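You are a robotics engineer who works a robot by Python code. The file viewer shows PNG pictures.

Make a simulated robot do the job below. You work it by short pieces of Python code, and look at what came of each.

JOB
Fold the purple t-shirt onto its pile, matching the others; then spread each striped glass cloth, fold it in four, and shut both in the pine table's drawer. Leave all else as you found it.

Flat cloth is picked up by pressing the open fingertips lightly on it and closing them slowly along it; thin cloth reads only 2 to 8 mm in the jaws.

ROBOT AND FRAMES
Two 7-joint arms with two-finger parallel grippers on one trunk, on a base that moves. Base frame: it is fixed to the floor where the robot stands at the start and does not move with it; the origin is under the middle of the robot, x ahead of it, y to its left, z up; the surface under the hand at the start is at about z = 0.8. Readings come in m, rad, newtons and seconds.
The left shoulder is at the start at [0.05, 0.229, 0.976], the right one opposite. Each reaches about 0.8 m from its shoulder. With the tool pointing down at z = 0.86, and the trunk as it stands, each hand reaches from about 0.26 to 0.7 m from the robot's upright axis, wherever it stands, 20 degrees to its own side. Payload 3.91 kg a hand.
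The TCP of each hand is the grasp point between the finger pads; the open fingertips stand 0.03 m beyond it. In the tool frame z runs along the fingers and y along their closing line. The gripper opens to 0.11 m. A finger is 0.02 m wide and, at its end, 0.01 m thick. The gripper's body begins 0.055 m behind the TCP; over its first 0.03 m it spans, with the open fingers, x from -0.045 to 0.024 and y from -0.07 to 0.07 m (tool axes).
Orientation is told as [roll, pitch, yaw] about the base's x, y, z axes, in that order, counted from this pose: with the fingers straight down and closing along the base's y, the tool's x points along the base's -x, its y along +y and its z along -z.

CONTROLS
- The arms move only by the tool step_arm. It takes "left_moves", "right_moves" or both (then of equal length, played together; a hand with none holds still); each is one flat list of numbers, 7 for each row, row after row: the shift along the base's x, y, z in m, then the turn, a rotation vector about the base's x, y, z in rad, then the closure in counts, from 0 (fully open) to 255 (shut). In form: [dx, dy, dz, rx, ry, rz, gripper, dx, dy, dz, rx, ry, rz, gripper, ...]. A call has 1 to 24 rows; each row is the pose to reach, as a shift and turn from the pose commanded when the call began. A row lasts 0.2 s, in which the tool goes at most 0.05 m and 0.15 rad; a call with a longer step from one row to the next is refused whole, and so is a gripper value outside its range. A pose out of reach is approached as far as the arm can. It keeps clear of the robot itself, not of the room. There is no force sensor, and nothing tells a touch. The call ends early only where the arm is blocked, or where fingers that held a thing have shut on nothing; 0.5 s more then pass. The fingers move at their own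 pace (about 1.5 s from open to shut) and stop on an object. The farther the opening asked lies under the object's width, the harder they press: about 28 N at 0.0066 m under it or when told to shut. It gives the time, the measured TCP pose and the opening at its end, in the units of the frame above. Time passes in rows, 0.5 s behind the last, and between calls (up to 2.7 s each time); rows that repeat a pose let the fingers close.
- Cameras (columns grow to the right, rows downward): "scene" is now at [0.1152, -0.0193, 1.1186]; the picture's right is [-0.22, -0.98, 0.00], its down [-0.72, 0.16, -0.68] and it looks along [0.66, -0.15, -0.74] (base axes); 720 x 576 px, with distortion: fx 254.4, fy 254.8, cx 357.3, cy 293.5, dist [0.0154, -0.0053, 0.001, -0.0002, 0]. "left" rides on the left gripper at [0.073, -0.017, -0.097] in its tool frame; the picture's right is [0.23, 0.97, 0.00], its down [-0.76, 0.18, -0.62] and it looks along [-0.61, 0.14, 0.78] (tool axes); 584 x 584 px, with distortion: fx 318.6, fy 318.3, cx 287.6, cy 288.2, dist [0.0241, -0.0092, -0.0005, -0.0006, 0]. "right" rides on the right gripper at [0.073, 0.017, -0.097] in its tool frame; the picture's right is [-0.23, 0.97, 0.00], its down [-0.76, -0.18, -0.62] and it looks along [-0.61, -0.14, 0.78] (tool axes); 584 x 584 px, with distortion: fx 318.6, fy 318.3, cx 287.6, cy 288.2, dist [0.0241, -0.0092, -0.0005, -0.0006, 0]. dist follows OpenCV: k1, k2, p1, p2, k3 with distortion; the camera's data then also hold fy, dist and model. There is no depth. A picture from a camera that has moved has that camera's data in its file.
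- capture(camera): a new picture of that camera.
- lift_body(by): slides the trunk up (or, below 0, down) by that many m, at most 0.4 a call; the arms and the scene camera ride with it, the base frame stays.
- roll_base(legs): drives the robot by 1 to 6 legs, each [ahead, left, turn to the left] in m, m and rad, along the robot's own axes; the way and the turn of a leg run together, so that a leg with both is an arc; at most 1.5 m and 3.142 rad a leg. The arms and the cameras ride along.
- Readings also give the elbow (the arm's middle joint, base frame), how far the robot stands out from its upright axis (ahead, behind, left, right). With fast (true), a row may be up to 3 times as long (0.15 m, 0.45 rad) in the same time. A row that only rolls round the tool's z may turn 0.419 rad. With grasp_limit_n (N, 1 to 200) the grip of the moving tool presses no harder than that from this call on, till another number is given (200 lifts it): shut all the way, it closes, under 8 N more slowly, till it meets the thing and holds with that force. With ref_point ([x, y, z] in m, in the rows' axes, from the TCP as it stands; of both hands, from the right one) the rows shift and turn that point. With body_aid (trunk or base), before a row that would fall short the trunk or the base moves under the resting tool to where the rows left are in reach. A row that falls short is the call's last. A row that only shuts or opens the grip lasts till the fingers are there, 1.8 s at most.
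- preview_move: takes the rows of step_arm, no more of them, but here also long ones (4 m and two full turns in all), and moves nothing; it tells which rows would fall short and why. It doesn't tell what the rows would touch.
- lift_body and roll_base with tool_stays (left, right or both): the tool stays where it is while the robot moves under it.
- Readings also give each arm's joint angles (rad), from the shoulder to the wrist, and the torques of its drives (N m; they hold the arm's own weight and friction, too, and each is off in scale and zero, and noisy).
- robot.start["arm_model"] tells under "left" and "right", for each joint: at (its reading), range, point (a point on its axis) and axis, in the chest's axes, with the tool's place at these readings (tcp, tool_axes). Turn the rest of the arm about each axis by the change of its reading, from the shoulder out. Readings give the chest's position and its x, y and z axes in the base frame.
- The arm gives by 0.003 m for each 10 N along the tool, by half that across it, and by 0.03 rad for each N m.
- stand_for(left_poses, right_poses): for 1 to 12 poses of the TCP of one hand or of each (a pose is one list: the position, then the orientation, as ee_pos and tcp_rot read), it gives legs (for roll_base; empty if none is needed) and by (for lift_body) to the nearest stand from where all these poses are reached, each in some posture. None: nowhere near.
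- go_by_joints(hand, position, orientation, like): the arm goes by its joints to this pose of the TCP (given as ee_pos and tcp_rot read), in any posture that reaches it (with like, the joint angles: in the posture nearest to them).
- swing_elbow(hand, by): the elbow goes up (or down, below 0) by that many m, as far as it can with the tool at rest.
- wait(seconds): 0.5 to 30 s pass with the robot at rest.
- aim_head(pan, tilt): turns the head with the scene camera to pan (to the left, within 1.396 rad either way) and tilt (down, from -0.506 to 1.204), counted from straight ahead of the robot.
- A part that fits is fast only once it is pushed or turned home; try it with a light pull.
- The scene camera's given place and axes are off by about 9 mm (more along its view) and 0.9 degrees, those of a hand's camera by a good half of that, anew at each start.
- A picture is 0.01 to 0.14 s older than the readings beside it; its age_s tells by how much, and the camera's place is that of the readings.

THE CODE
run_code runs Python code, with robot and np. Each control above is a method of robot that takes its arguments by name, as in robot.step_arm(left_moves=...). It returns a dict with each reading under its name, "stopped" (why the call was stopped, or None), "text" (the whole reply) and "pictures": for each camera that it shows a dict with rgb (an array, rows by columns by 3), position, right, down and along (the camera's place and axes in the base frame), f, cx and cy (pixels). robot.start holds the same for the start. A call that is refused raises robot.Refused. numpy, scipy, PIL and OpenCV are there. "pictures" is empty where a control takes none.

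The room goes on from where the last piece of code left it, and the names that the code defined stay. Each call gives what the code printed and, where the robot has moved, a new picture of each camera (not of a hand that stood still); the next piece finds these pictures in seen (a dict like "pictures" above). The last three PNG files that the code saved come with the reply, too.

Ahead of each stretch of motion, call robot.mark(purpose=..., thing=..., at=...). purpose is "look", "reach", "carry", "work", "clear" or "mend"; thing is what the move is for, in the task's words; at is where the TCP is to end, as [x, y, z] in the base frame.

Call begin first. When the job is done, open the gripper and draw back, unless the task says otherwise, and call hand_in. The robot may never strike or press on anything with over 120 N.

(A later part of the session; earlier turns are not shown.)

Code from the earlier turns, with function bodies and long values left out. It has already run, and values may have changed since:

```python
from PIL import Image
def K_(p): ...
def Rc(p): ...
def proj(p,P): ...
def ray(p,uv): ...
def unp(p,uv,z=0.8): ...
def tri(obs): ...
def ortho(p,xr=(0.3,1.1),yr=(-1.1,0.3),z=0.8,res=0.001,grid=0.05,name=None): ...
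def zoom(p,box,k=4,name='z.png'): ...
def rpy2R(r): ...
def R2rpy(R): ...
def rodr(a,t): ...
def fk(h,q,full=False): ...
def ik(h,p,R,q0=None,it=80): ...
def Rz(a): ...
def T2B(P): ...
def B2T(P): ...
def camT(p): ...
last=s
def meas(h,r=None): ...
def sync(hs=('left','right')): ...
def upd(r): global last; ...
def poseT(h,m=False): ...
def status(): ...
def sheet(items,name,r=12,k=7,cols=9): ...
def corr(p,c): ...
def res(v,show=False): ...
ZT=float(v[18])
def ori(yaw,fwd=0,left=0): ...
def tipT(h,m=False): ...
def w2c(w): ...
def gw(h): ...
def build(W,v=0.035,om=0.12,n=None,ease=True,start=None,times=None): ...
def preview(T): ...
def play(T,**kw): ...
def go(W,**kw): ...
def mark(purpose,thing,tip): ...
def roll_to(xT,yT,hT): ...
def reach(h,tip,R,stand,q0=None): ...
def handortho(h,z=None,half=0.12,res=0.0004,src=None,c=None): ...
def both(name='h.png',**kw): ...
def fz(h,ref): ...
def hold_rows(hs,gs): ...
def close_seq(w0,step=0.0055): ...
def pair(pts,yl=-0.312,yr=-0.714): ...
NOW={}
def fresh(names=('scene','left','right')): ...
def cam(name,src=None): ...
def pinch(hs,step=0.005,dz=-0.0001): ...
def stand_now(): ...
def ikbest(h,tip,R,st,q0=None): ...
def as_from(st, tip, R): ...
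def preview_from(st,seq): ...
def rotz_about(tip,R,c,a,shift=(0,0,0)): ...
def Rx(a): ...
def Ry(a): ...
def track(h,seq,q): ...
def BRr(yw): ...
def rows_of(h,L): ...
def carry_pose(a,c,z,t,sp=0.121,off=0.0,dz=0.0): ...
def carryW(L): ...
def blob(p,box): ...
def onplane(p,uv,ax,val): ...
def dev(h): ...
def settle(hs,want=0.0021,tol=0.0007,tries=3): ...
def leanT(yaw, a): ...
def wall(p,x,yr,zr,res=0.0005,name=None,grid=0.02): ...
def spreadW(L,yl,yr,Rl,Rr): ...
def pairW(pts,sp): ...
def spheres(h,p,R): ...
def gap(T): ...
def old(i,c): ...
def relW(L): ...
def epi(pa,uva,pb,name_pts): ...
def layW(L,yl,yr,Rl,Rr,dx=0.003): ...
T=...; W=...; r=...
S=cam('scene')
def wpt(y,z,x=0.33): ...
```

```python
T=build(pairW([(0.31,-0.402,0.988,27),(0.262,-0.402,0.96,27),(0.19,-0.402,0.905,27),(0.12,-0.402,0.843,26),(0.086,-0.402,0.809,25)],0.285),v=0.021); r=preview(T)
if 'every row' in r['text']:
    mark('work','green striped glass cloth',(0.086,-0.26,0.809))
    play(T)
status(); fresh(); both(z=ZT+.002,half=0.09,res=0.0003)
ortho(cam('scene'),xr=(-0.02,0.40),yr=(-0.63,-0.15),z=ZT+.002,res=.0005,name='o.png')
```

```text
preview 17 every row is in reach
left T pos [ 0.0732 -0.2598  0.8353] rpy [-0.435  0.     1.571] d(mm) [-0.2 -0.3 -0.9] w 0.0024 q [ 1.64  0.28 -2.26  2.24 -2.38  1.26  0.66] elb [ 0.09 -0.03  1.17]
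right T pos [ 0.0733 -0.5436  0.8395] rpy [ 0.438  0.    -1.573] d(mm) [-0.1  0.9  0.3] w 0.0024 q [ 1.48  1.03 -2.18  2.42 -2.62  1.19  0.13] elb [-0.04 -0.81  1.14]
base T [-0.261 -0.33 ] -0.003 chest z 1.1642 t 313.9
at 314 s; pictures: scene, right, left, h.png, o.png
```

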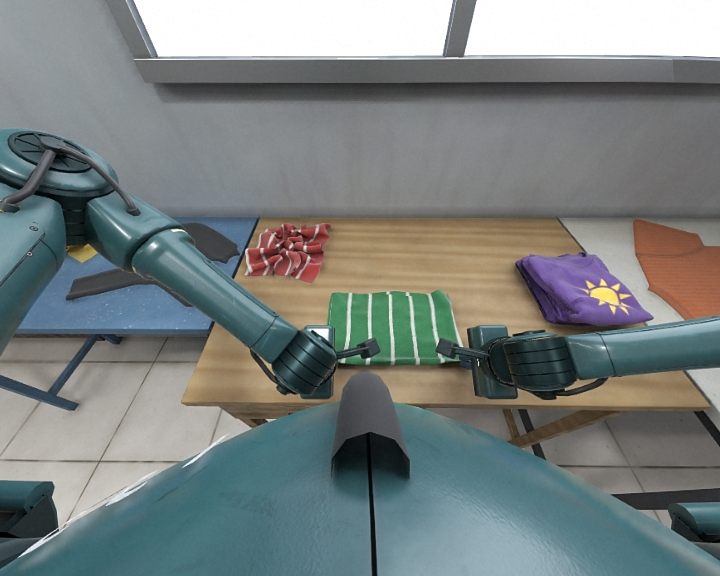

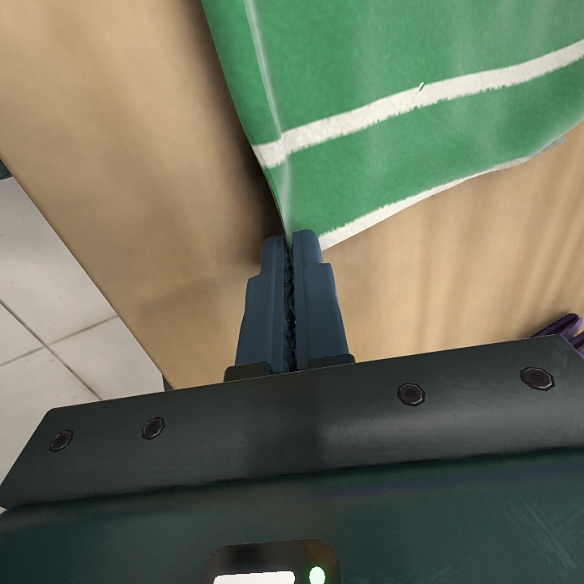

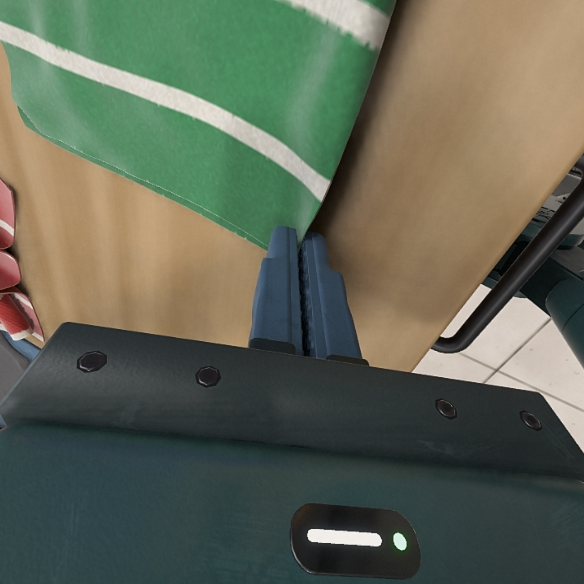

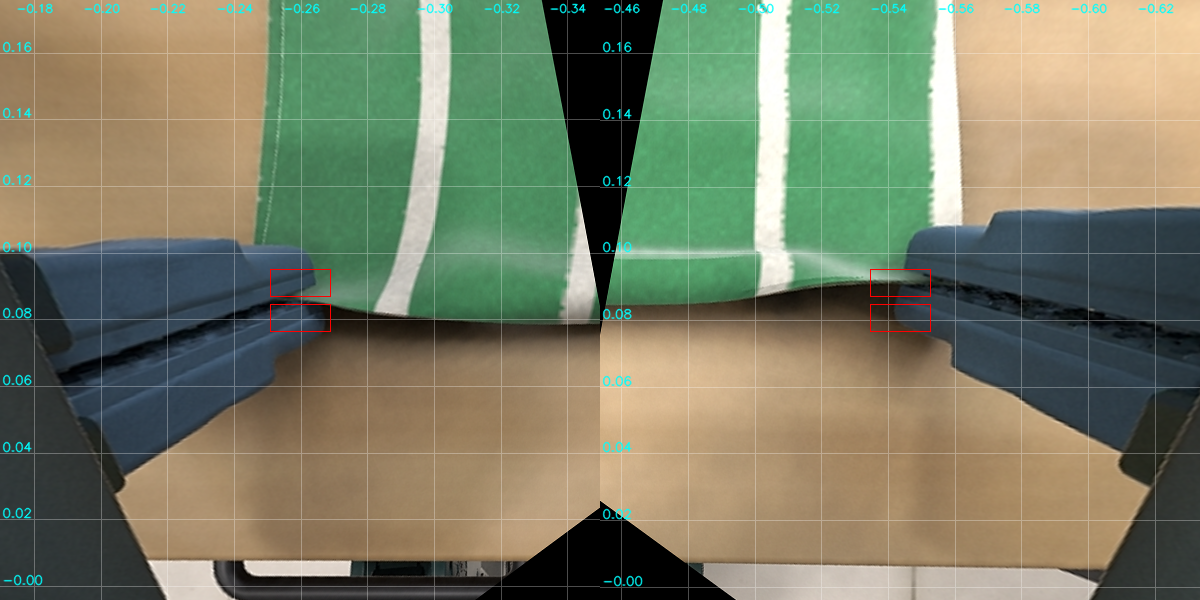

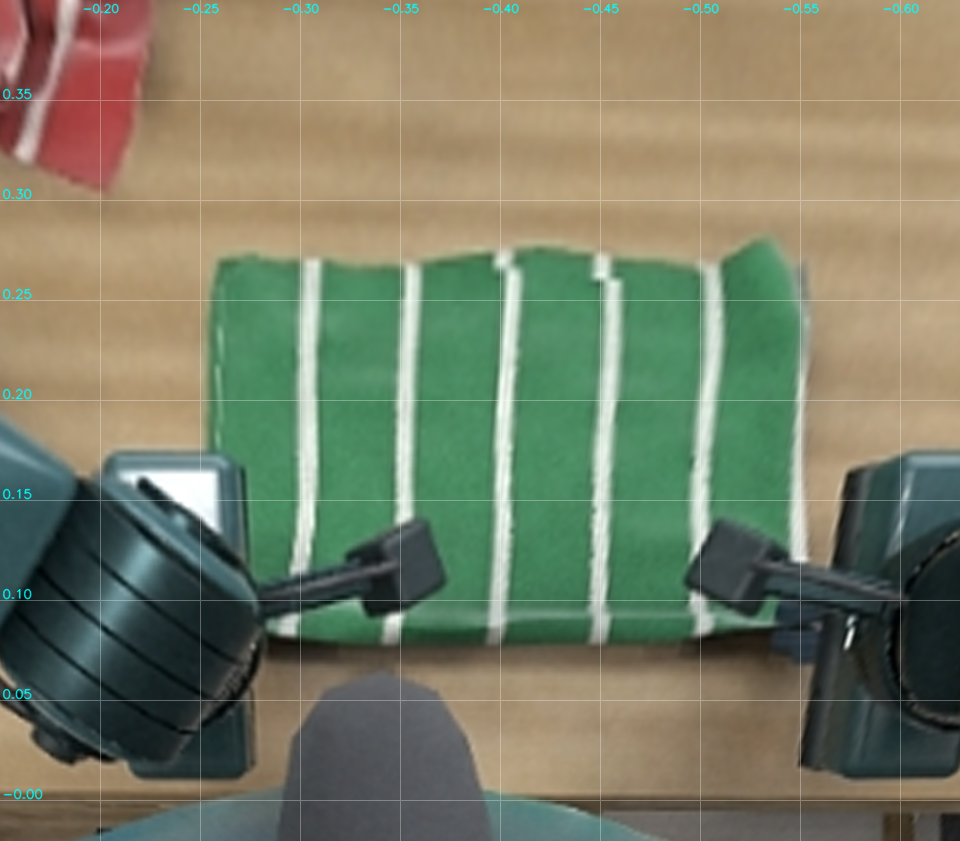

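```python
W={'left':[((0.084,-0.26,0.812),None,0.022),((0.072,-0.26,0.836),ori(90,21),0.03),((0.13,-0.275,0.885),ori(115,10),0.045),((0.225,-0.37,0.875),ori(165,2),0.06),((0.247,-0.404,0.832),ori(180),0.06)],
   'right':[((0.084,-0.544,0.815),None,0.022),((0.072,-0.544,0.839),ori(-90,21),0.03),((0.08,-0.535,0.885),ori(-65,10),0.045),((0.093,-0.45,0.875),ori(-15,2),0.06),((0.097,-0.410,0.835),ori(0),0.06)]}
T=build(W,v=0.035,om=0.14,times=[3,1.5,0,0,0]); r=preview(T); print(gap(T))
def sideW(L,sp=0.15):
    return {'left':[((x+sp/2,y,z),ori(180,0,t),None) for x,y,z,t in L],'right':[((x-sp/2,y-0.006,z+0.003),ori(0,0,t),None) for x,y,z,t in L]}
F2=[(0.172,-0.404,0.80,0),(0.172,-0.40,0.88,2),(0.168,-0.35,0.965,8),(0.15,-0.2,0.975,18),(0.135,-0.05,0.96,26),(0.135,-0.04,0.94,27),(0.135,-0.09,0.905,27),(0.135,-0.16,0.855,26),(0.135,-0.215,0.812,25)]
W2=sideW(F2); T2={h:[(np.array(p)-0.03*R[:,2],R,255.) for p,R,_ in L] for h,L in W2.items()}
r2=preview({h:T[h][::2]+T2[h] for h in T}); print(gap(T2))
```

```text
preview 18 every row is in reach
[0.063 0.062 0.062 0.062 0.062 0.063 0.073 0.093 0.109 0.1   0.093 0.068
 0.035 0.015 0.018 0.04  0.044 0.046]
preview 18 every row is in reach
[0.046 0.046 0.046 0.046 0.046 0.046 0.046 0.046 0.046]
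at 314 s; pictures: scene
```

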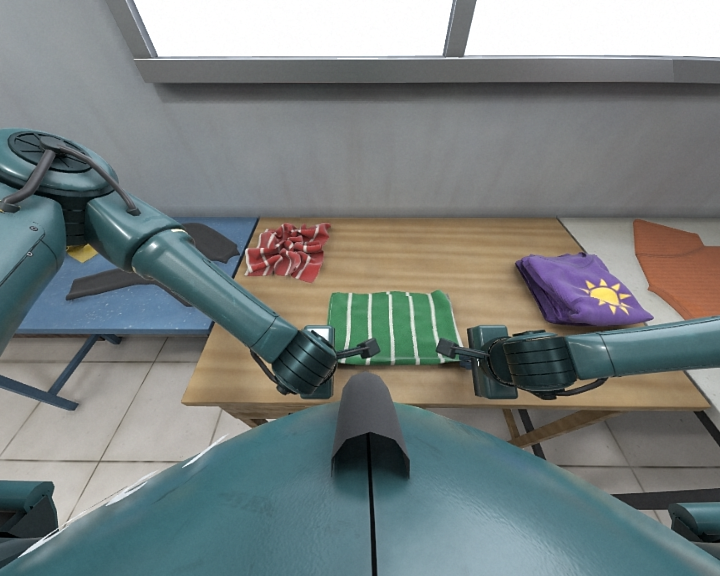

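```python
W['left'][2]=((0.14,-0.275,0.885),ori(115,10),0.045); W['left'][3]=((0.238,-0.36,0.875),ori(168,2),0.06)
W['right'][3]=((0.09,-0.46,0.875),ori(-12,2),0.06)
T=build(W,v=0.035,om=0.14,times=[3,1.5,0,0,0]); r=preview(T); print(gap(T).min())
if 'every row' in r['text']:
    mark('reach','green striped glass cloth',(0.247,-0.404,0.80))
    play(T); status(); fresh(); both(z=ZT+.003,half=0.09,res=0.0003)
    ortho(cam('scene'),xr=(-0.02,0.40),yr=(-0.63,-0.15),z=ZT+.003,res=.0005,name='o.png')
```

```text
preview 18 every row is in reach
0.042
left T pos [ 0.2466 -0.4043  0.8615] rpy [-2.000e-03 -2.000e-03 -3.141e+00] d(mm) [-0.4 -0.3 -0.5] w 0.0592 q [ 1.49 -0.13 -1.88  0.96 -1.46  1.28  1.09] elb [ 0.09 -0.16  1.14]
right T pos [ 0.0976 -0.4087  0.8653] rpy [-0.002  0.002  0.002] d(mm) [0.6 1.3 0.3] w 0.0604 q [ 1.65  0.46 -2.04  2.02 -1.7   1.15 -1.58] elb [ 0.07 -0.68  1.18]
base T [-0.261 -0.33 ] -0.003 chest z 1.1663 t 318.4
at 318 s; pictures: scene, right, left, h.png, o.png
```

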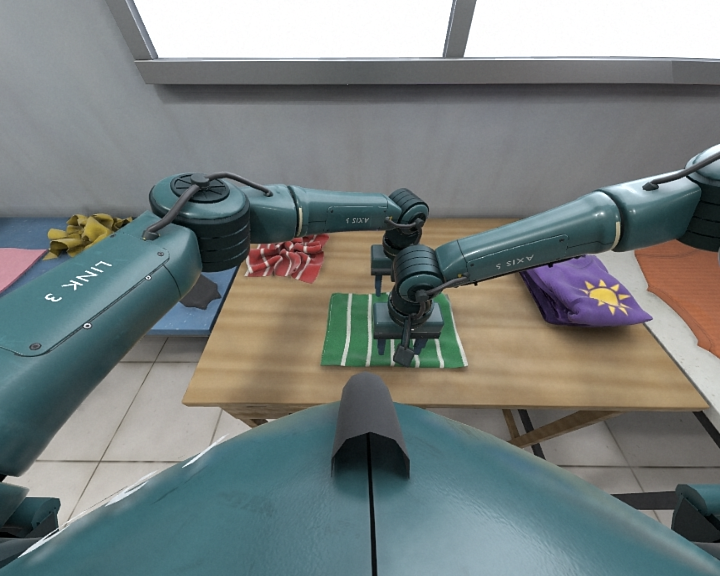

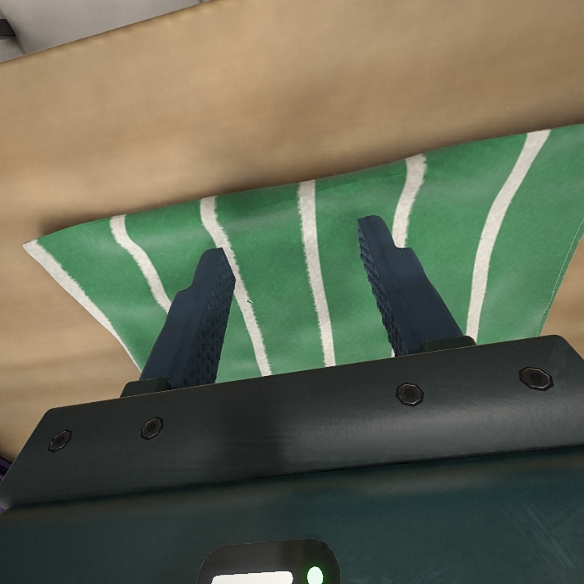

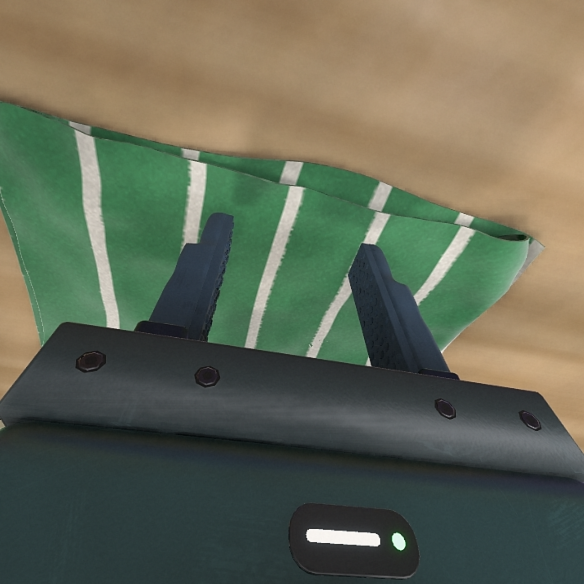

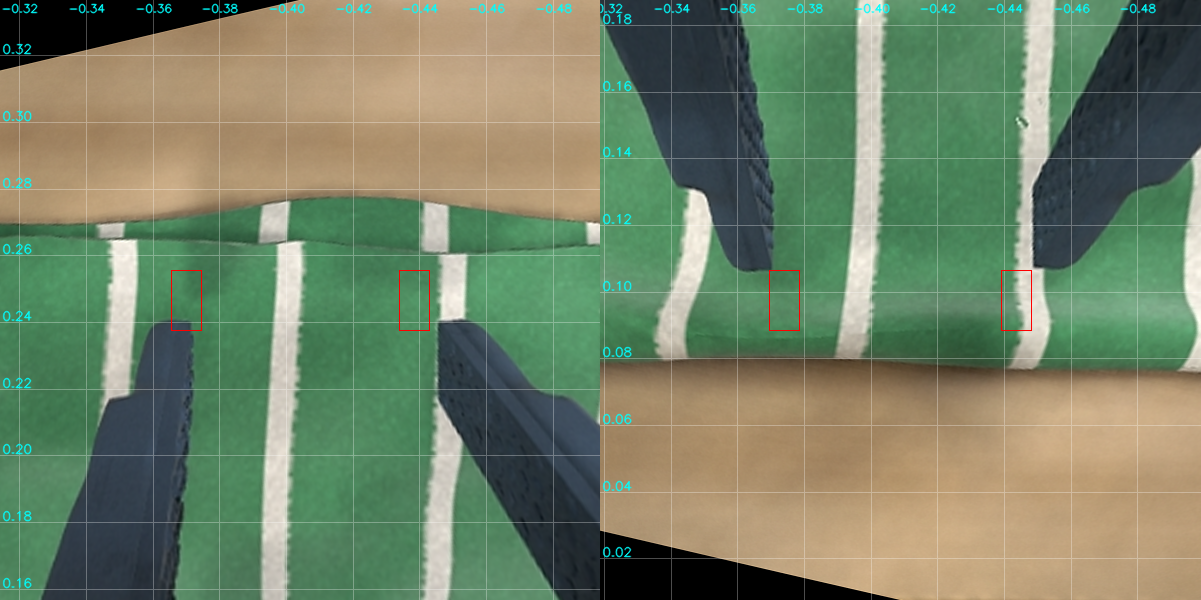

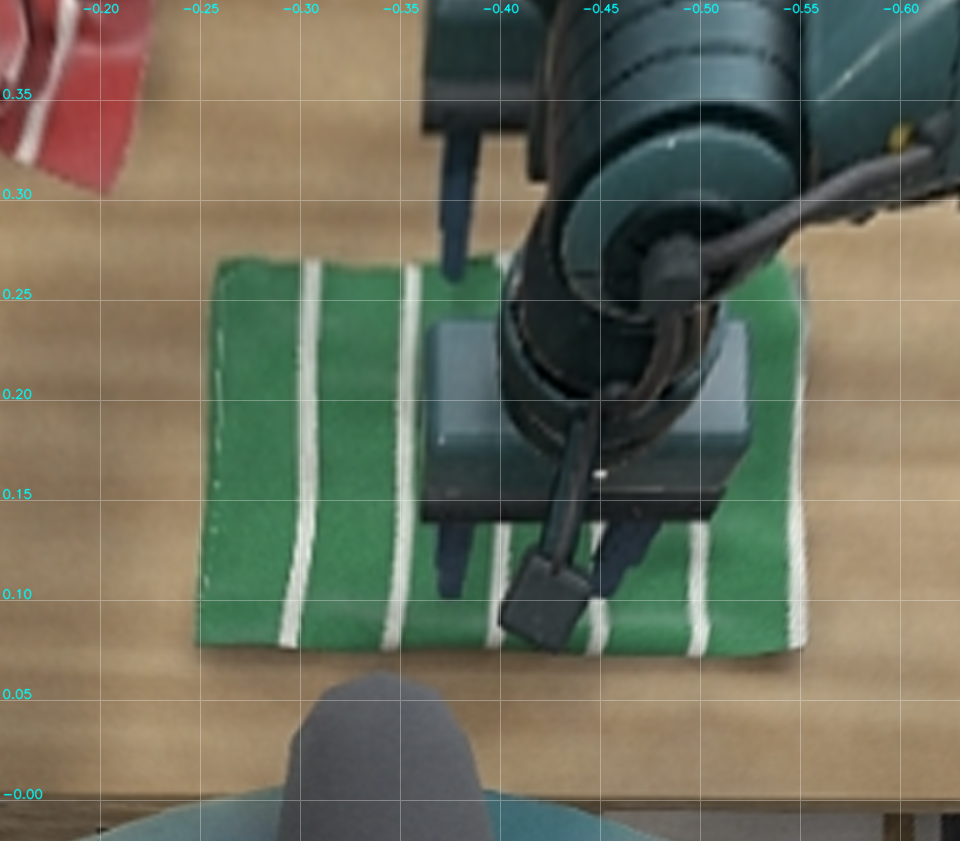

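```python
W={'left':[((0.2465,-0.4025,0.811),None,None),((0.2465,-0.4025,0.7980),None,None)],
   'right':[((0.096,-0.403,0.814),None,None),((0.096,-0.403,0.8022),None,None)]}
go(W,v=0.014)
settle(['left','right'],want=0.003,tol=0.0011)
mark('work','green striped glass cloth',(0.21,-0.215,0.812))
pinch(['left','right'],step=0.0045); status(); fresh()
zoom(NOW['right'],(180,130,420,310),4,'z.png'); zoom(NOW['left'],(180,130,420,310),4,'z2.png')
```

```text
dev {'left': np.float64(2.5), 'right': np.float64(2.5)}
left T pos [ 0.2459 -0.4044  0.8303] rpy [0.004 0.    3.14 ] d(mm) [-0.6 -1.9  3.4] w 0.0052 q [ 1.42 -0.15 -1.9   0.9  -1.49  1.24  1.06] elb [ 0.09 -0.17  1.12]
right T pos [ 0.0964 -0.4017  0.8359] rpy [ 0.002 -0.004 -0.005] d(mm) [0.4 1.3 4.8] w 0.0068 q [ 1.6   0.42 -2.08  1.96 -1.76  1.1  -1.55] elb [ 0.08 -0.67  1.16]
base T [-0.261 -0.33 ] -0.003 chest z 1.1674 t 329.9
at 330 s; pictures: scene, right, left, z.png, z2.png
```

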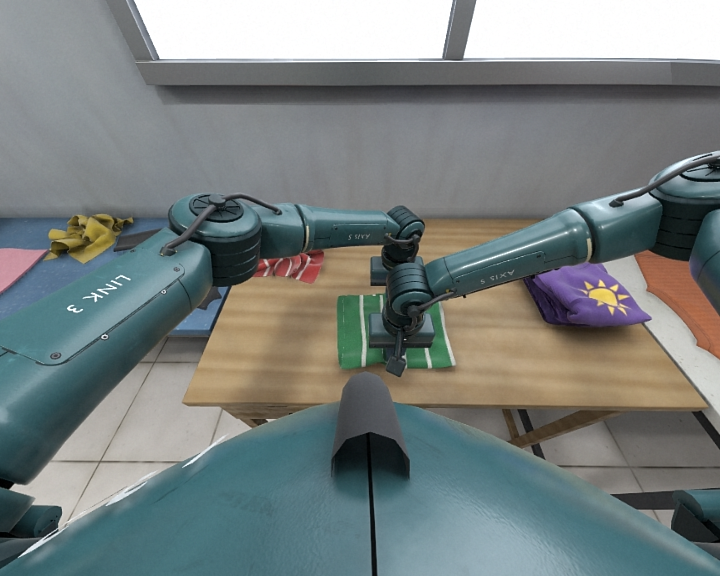

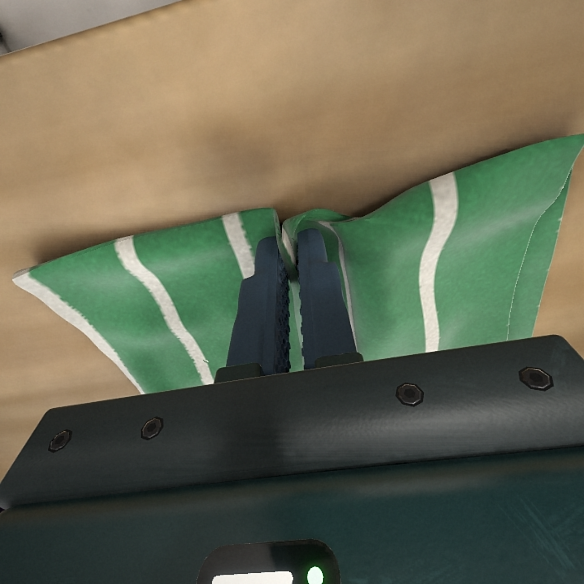

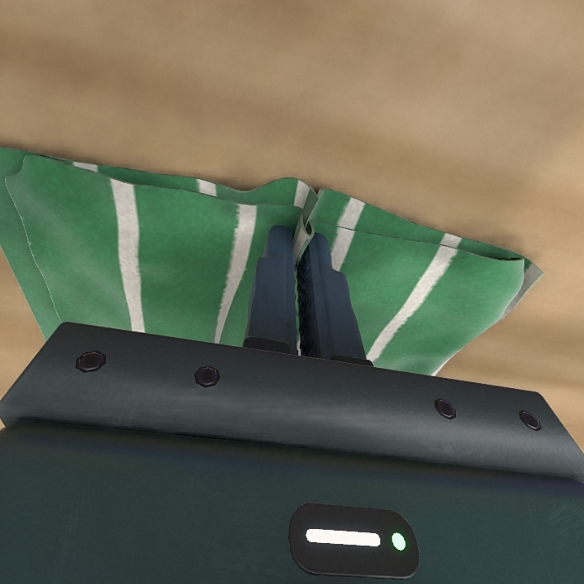

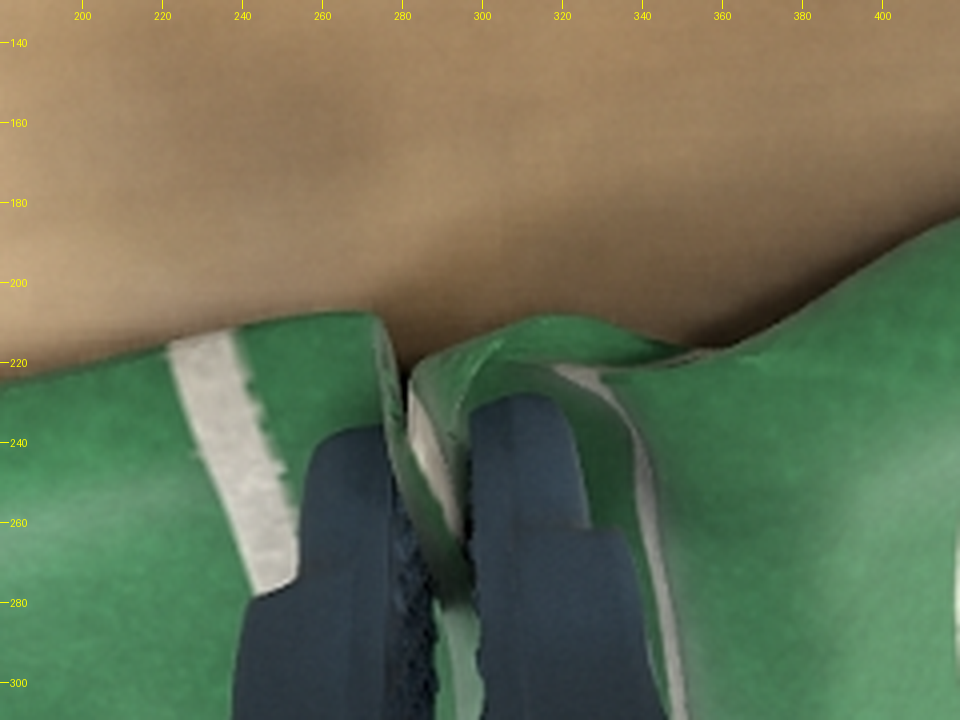

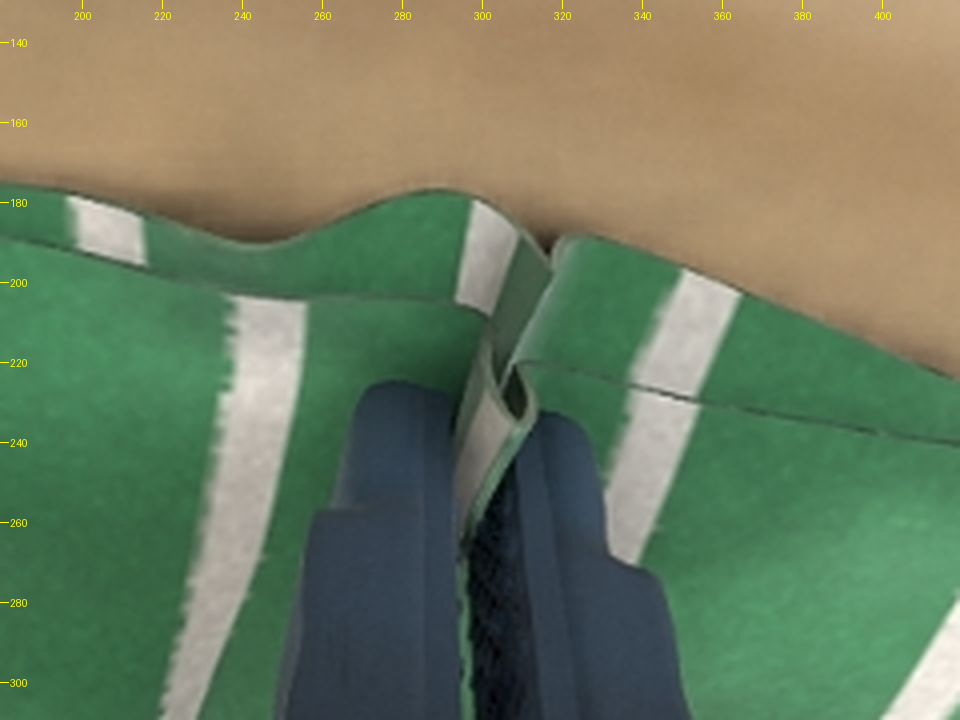

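```python
W={'left':[((0.2465,-0.4025,0.845),None,None)],'right':[((0.096,-0.403,0.849),None,None)]}
go(W,v=0.012); status(); fresh()
zoom(NOW['right'],(180,130,420,310),4,'z.png'); zoom(NOW['left'],(180,130,420,310),4,'z2.png')
```

```text
left T pos [ 0.2458 -0.4028  0.875 ] rpy [ 0.00e+00 -2.00e-03  3.14e+00] d(mm) [-0.7 -0.3  0. ] w 0.0032 q [ 1.51 -0.11 -1.87  0.99 -1.46  1.3   1.09] elb [ 0.1  -0.15  1.14]
right T pos [ 0.0963 -0.4026  0.8798] rpy [-0.003  0.    -0.003] d(mm) [0.3 0.4 0.8] w 0.0032 q [ 1.68  0.45 -2.02  2.03 -1.66  1.17 -1.57] elb [ 0.08 -0.68  1.19]
base T [-0.261 -0.33 ] -0.003 chest z 1.1672 t 331.4
at 331 s; pictures: scene, right, left, z.png, z2.png
```

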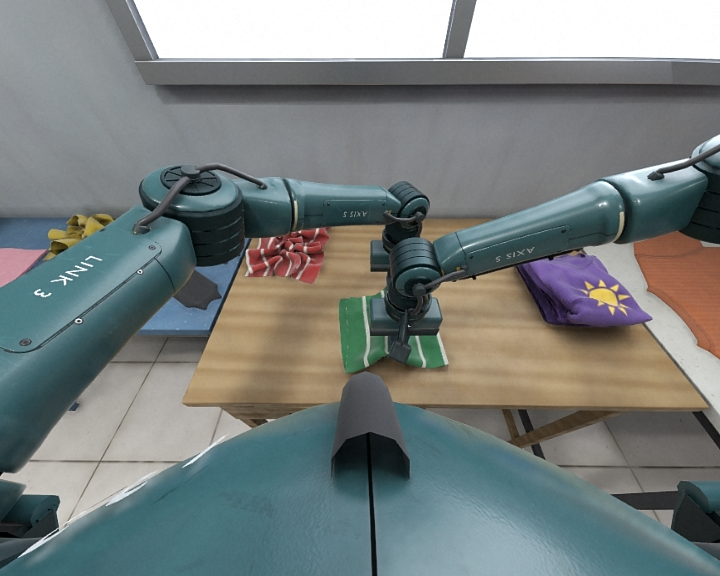

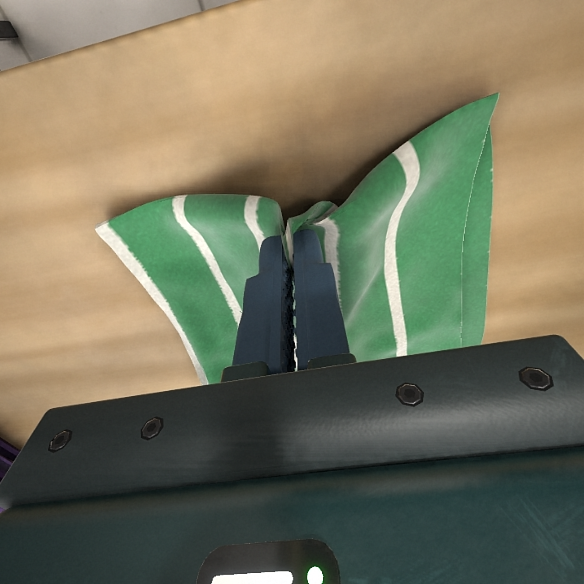

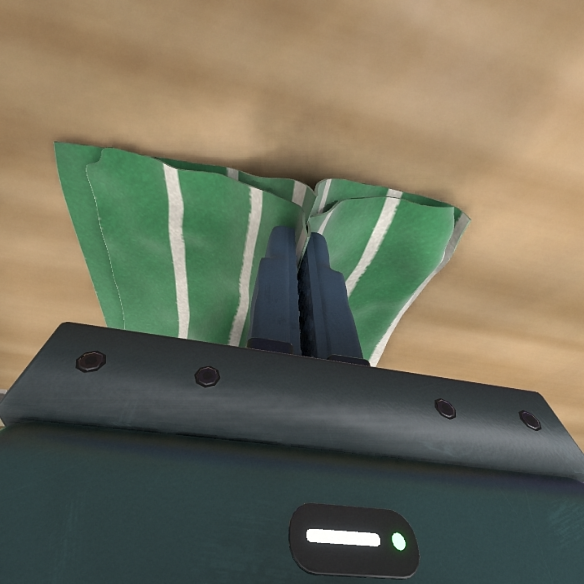

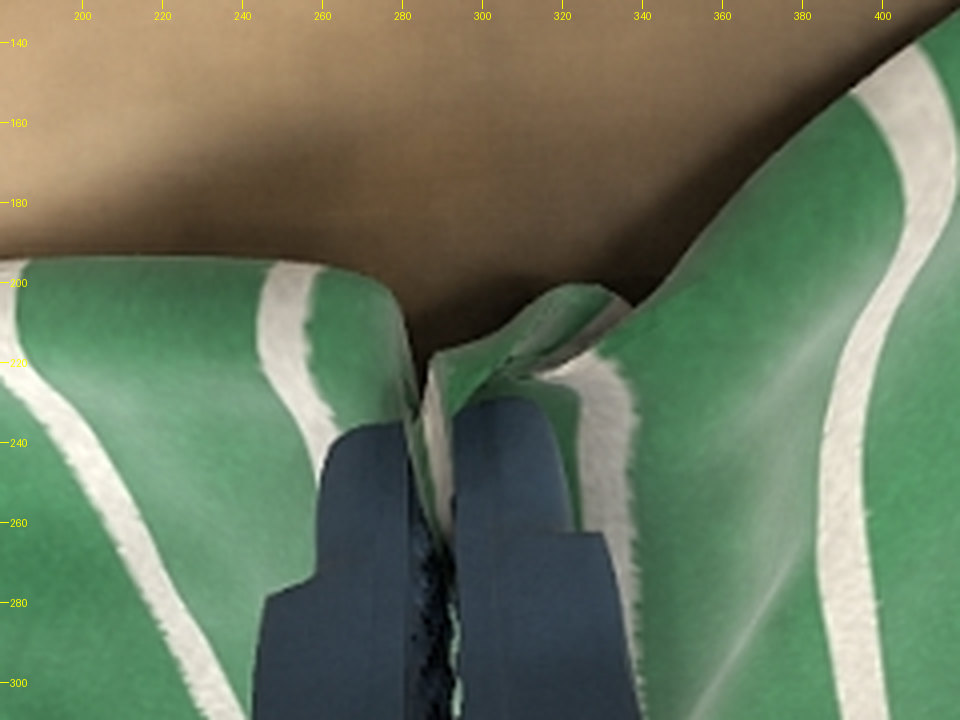

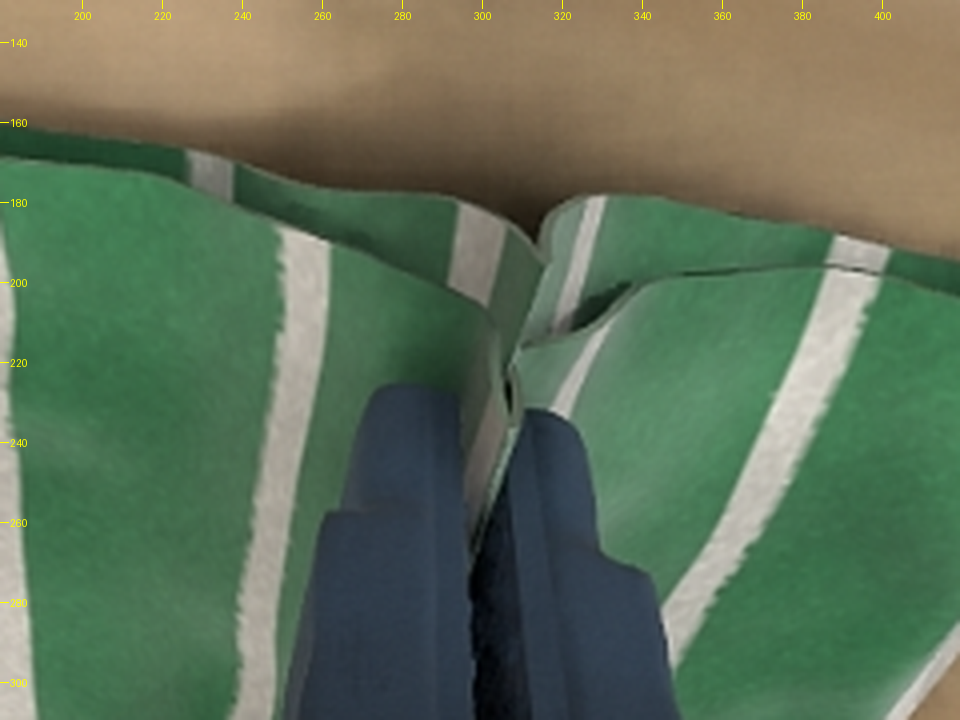

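```python
def sideW(L,sp=0.149,dy=-0.0005,dz=0.004):
    return {'left':[((x+sp/2,y,z),ori(180,0,t),None) for x,y,z,t in L],'right':[((x-sp/2,y+dy,z+dz),ori(0,0,t),None) for x,y,z,t in L]}
F2=[(0.171,-0.402,0.91,1),(0.168,-0.385,0.962,4),(0.16,-0.30,0.975,11),(0.145,-0.16,0.975,20),(0.135,-0.05,0.962,26)]
T=build(sideW(F2),v=0.025); r=preview(T)
if 'every row' in r['text']:
    mark('work','green striped glass cloth',(0.21,-0.05,0.962))
    play(T); status(); fresh()
    zoom(NOW['right'],(120,100,480,390),3,'z.png'); zoom(NOW['left'],(120,100,480,390),3,'z2.png')
```

```text
preview 20 every row is in reach
left T pos [ 0.2089 -0.0628  0.9886] rpy [-0.447 -0.005 -3.137] d(mm) [-0.6  0.4 -0.4] w 0.0032 q [ 1.94  0.68 -2.08  1.75 -1.57  1.63  1.  ] elb [0.03 0.08 1.25]
right T pos [ 0.0617 -0.0623  0.9932] rpy [ 0.455  0.    -0.001] d(mm) [1.2 1.3 0.2] w 0.0032 q [ 1.71 -0.31 -1.7   1.4  -1.48  0.97 -1.43] elb [ 0.08 -0.44  1.2 ]
base T [-0.261 -0.33 ] -0.003 chest z 1.1672 t 335.8
at 336 s; pictures: scene, right, left, z.png, z2.png
```

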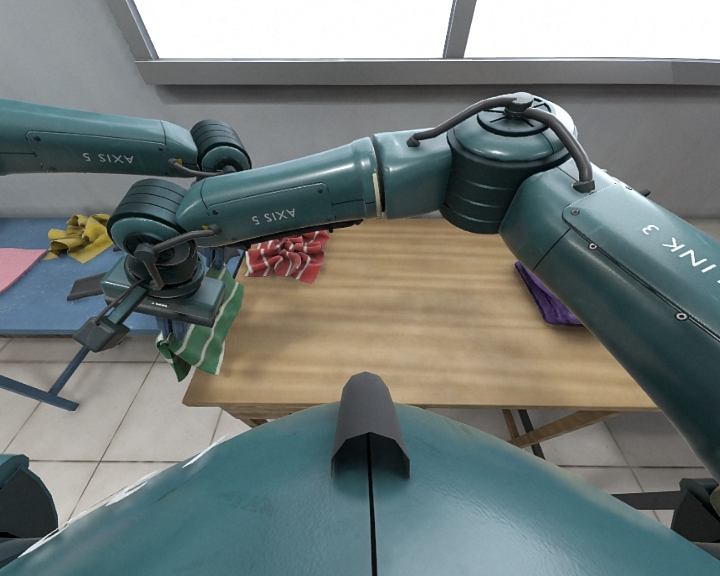

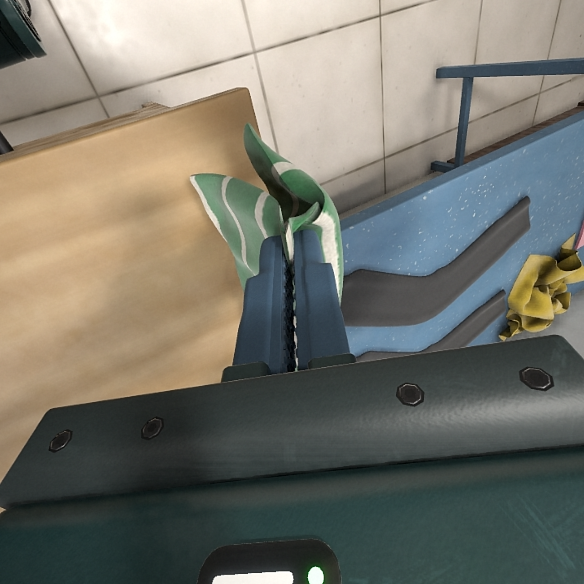

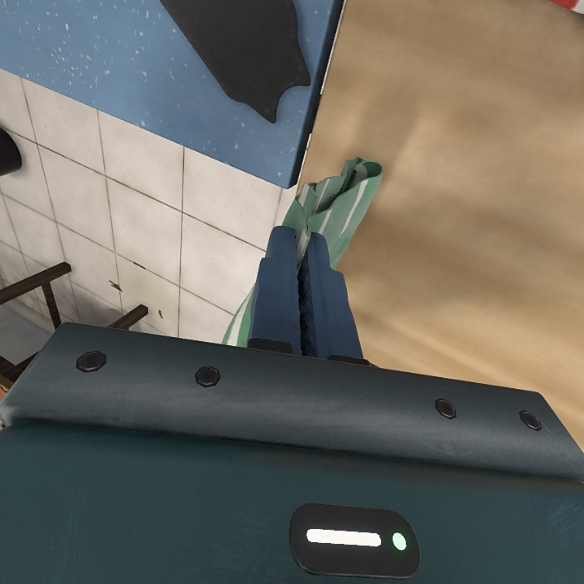

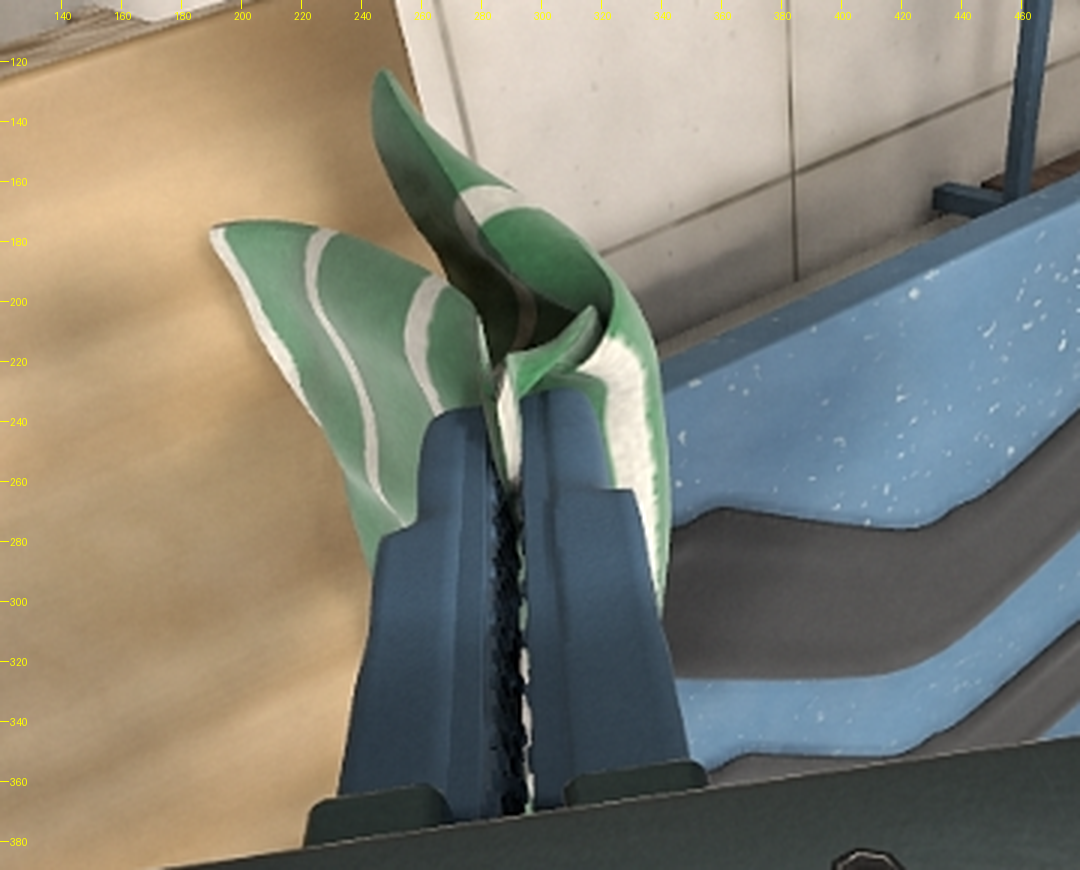

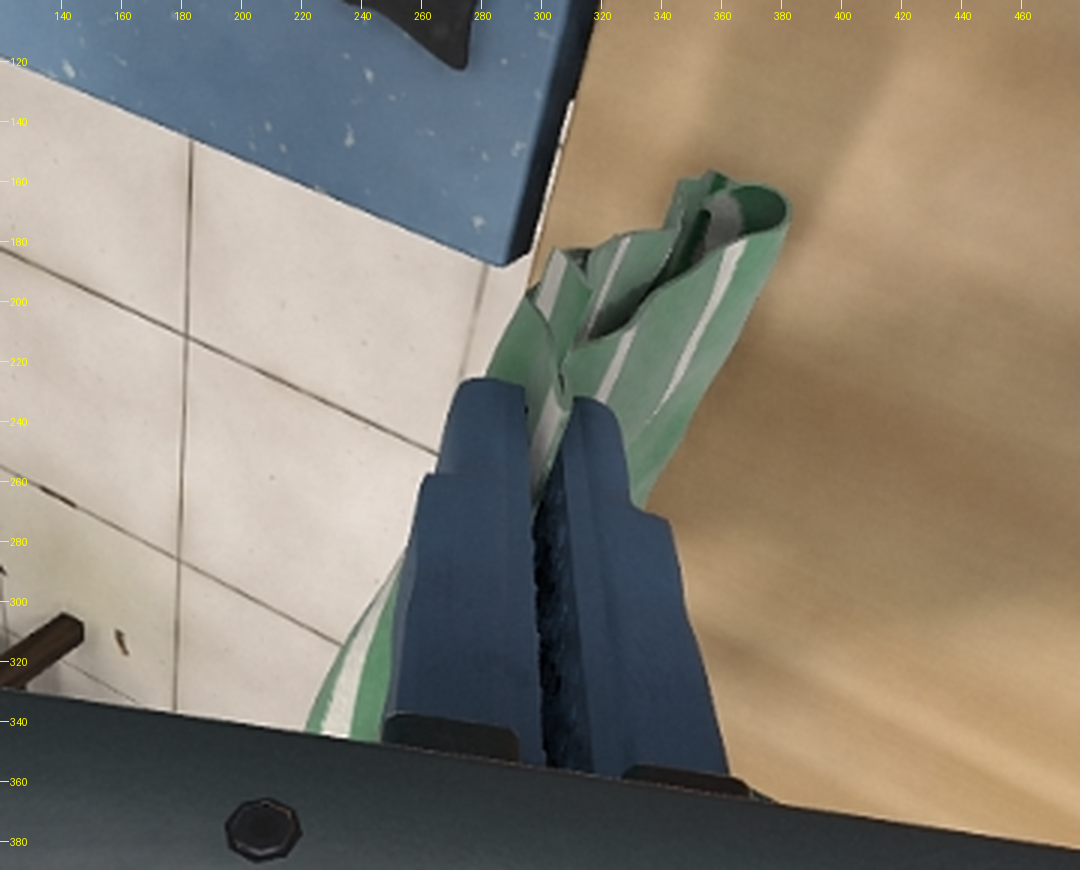

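```python
F2=[(0.135,-0.055,0.945,28),(0.135,-0.10,0.912,30),(0.135,-0.165,0.86,32),(0.135,-0.225,0.813,34)]
T=build(sideW(F2),v=0.02); r=preview(T)
if 'every row' in r['text']:
    mark('work','green striped glass cloth',(0.21,-0.225,0.813))
    play(T); status(); fresh(); both(z=ZT+.005,half=0.16,res=0.0005)
```

```text
preview 14 every row is in reach
left T pos [ 0.2095 -0.243   0.8371] rpy [-0.592 -0.004 -3.137] d(mm) [ 0.  -1.2 -0.8] w 0.0032 q [ 1.52  0.02 -2.1   1.25 -1.64  1.61  1.26] elb [ 0.1  -0.11  1.14]
right T pos [ 0.061  -0.241   0.8419] rpy [ 0.591 -0.004  0.002] d(mm) [0.5 1.3 0. ] w 0.0032 q [ 1.48  0.24 -2.05  1.92 -2.06  0.56 -1.24] elb [ 0.09 -0.62  1.13]
base T [-0.261 -0.33 ] -0.003 chest z 1.1685 t 339.8
at 340 s; pictures: scene, right, left, h.png
```

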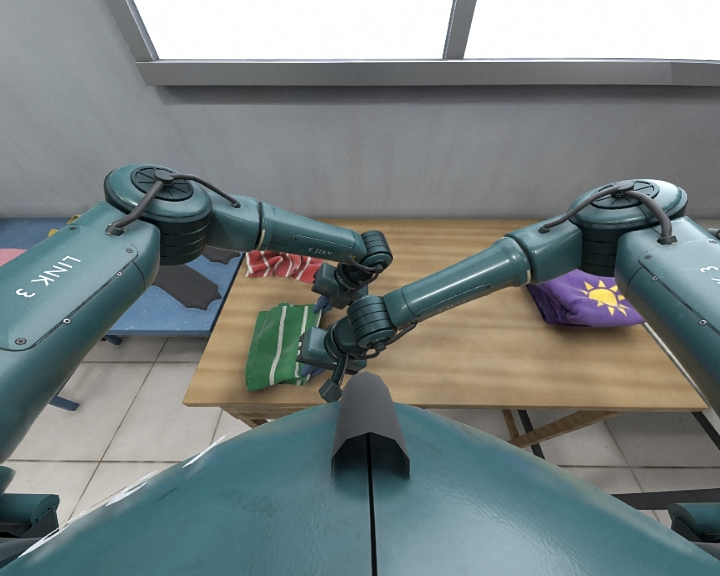

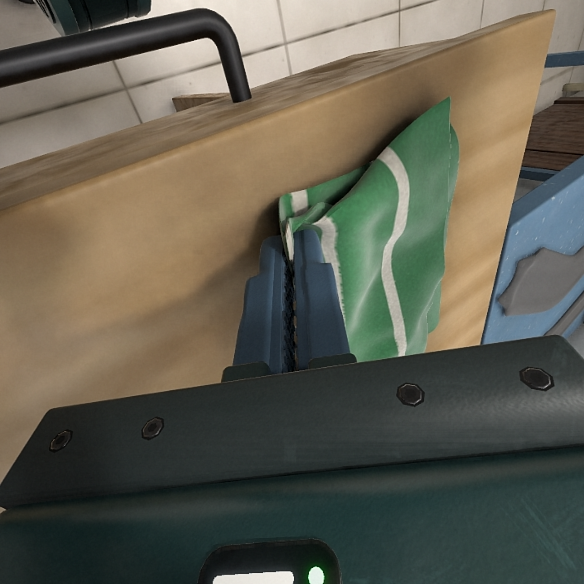

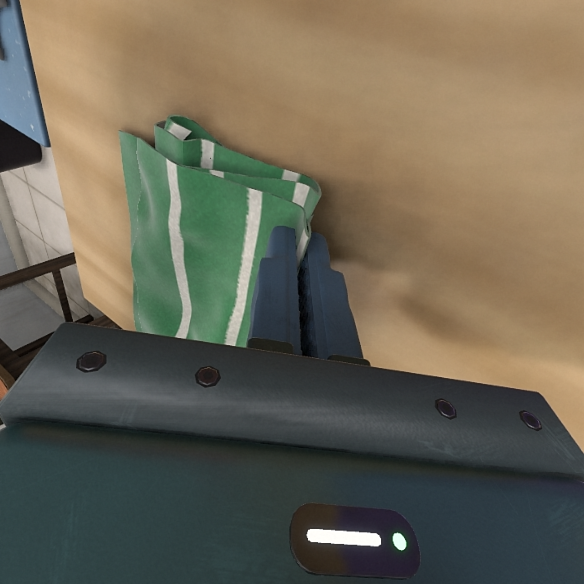

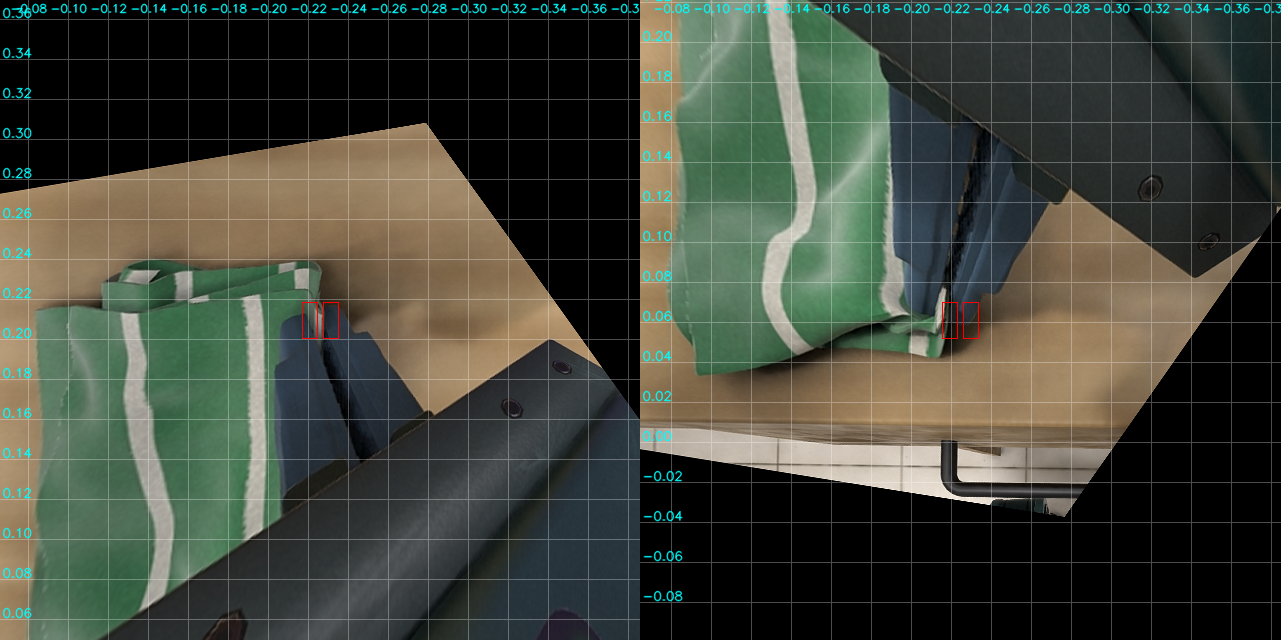

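```python
import os
fs=sorted(os.listdir('pics'),key=lambda s:(int(s.split('_')[0]),s)); print(fs[-60:])
```

```text
['403_scene.json', '403_scene.png', '404_left.json', '404_left.png', '405_right.json', '405_right.png', '406_left.json', '406_left.png', '406_right.json', '406_right.png', '406_scene.json', '406_scene.png', '409_scene.json', '409_scene.png', '410_left.json', '410_left.png', '411_right.json', '411_right.png', '412_left.json', '412_left.png', '412_right.json', '412_right.png', '412_scene.json', '412_scene.png', '414_scene.json', '414_scene.png', '415_left.json', '415_left.png', '416_right.json', '416_right.png', '417_left.json', '417_left.png', '417_right.json', '417_right.png', '417_scene.json', '417_scene.png', '420_scene.json', '420_scene.png', '421_left.json', '421_left.png', '422_right.json', '422_right.png', '423_left.json', '423_left.png', '423_right.json', '423_right.png', '423_scene.json', '423_scene.png', '426_scene.json', '426_scene.png', '427_left.json', '427_left.png', '428_right.json', '428_right.png', '429_left.json', '429_left.png', '429_right.json', '429_right.png', '429_scene.json', '429_scene.png']
at 340 s; pictures: none, as the robot has not moved
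```

```python
res=[]
for f in fs:
    if f.endswith('_left.png') or f.endswith('_right.png'):
        i=int(f.split('_')[0]); c=f.split('_')[1][:-4]
        a=np.array(Image.open('pics/'+f).convert('RGB')).astype(int)
        m=(a[...,0]>a[...,1]*1.7)&(a[...,0]>a[...,2]*1.7)&(a[...,0]>90)&(np.abs(a[...,1]-a[...,2])<18)
        if m.sum()>6000:
            p=old(i,c); uv=proj(p,np.array([0.335,-0.025,0.8]))
            res.append((i,c,int(m.sum()),p['position'].round(2).tolist(),uv.round().tolist()))
for r_ in res: print(r_)
```

```text
Traceback (most recent call last):
  File "code118", line 8, in <module>
    p=old(i,c); uv=proj(p,np.array([0.335,-0.025,0.8]))
  File "code66", line 3, in old
    d=json.load(open('pics/%d_%s.json'%(i,c))); d={k:(np.array(x) if isinstance(x,list) else x) for k,x in d.items()}
                ~~~~^^^^^^^^^^^^^^^^^^^^^^^^^
FileNotFoundError: [Errno 2] No such file or directory: 'pics/18_left.json'
at 340 s; pictures: none, as the robot has not moved
```

```python
res=[]
for f in fs:
    if (f.endswith('_left.png') or f.endswith('_right.png')) and f[:-4]+'.json' in fs:
        i=int(f.split('_')[0]); c=f.split('_')[1][:-4]
        a=np.array(Image.open('pics/'+f).convert('RGB')).astype(int)
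        m=(a[...,0]>a[...,1]*1.7)&(a[...,0]>a[...,2]*1.7)&(a[...,0]>90)&(np.abs(a[...,1]-a[...,2])<18)
        if m.sum()>6000:
            p=old(i,c); uv=proj(p,np.array([0.335,-0.025,0.8]))
            res.append((i,c,int(m.sum()),p['position'].round(2).tolist(),uv.round().tolist()))
for r_ in res: print(r_)
```

```text
Traceback (most recent call last):
  File "code119", line 8, in <module>
    p=old(i,c); uv=proj(p,np.array([0.335,-0.025,0.8]))
  File "code66", line 3, in old
    d=json.load(open('pics/%d_%s.json'%(i,c))); d={k:(np.array(x) if isinstance(x,list) else x) for k,x in d.items()}
                ~~~~^^^^^^^^^^^^^^^^^^^^^^^^^
FileNotFoundError: [Errno 2] No such file or directory: 'pics/18_left.json'
at 340 s; pictures: none, as the robot has not moved
```

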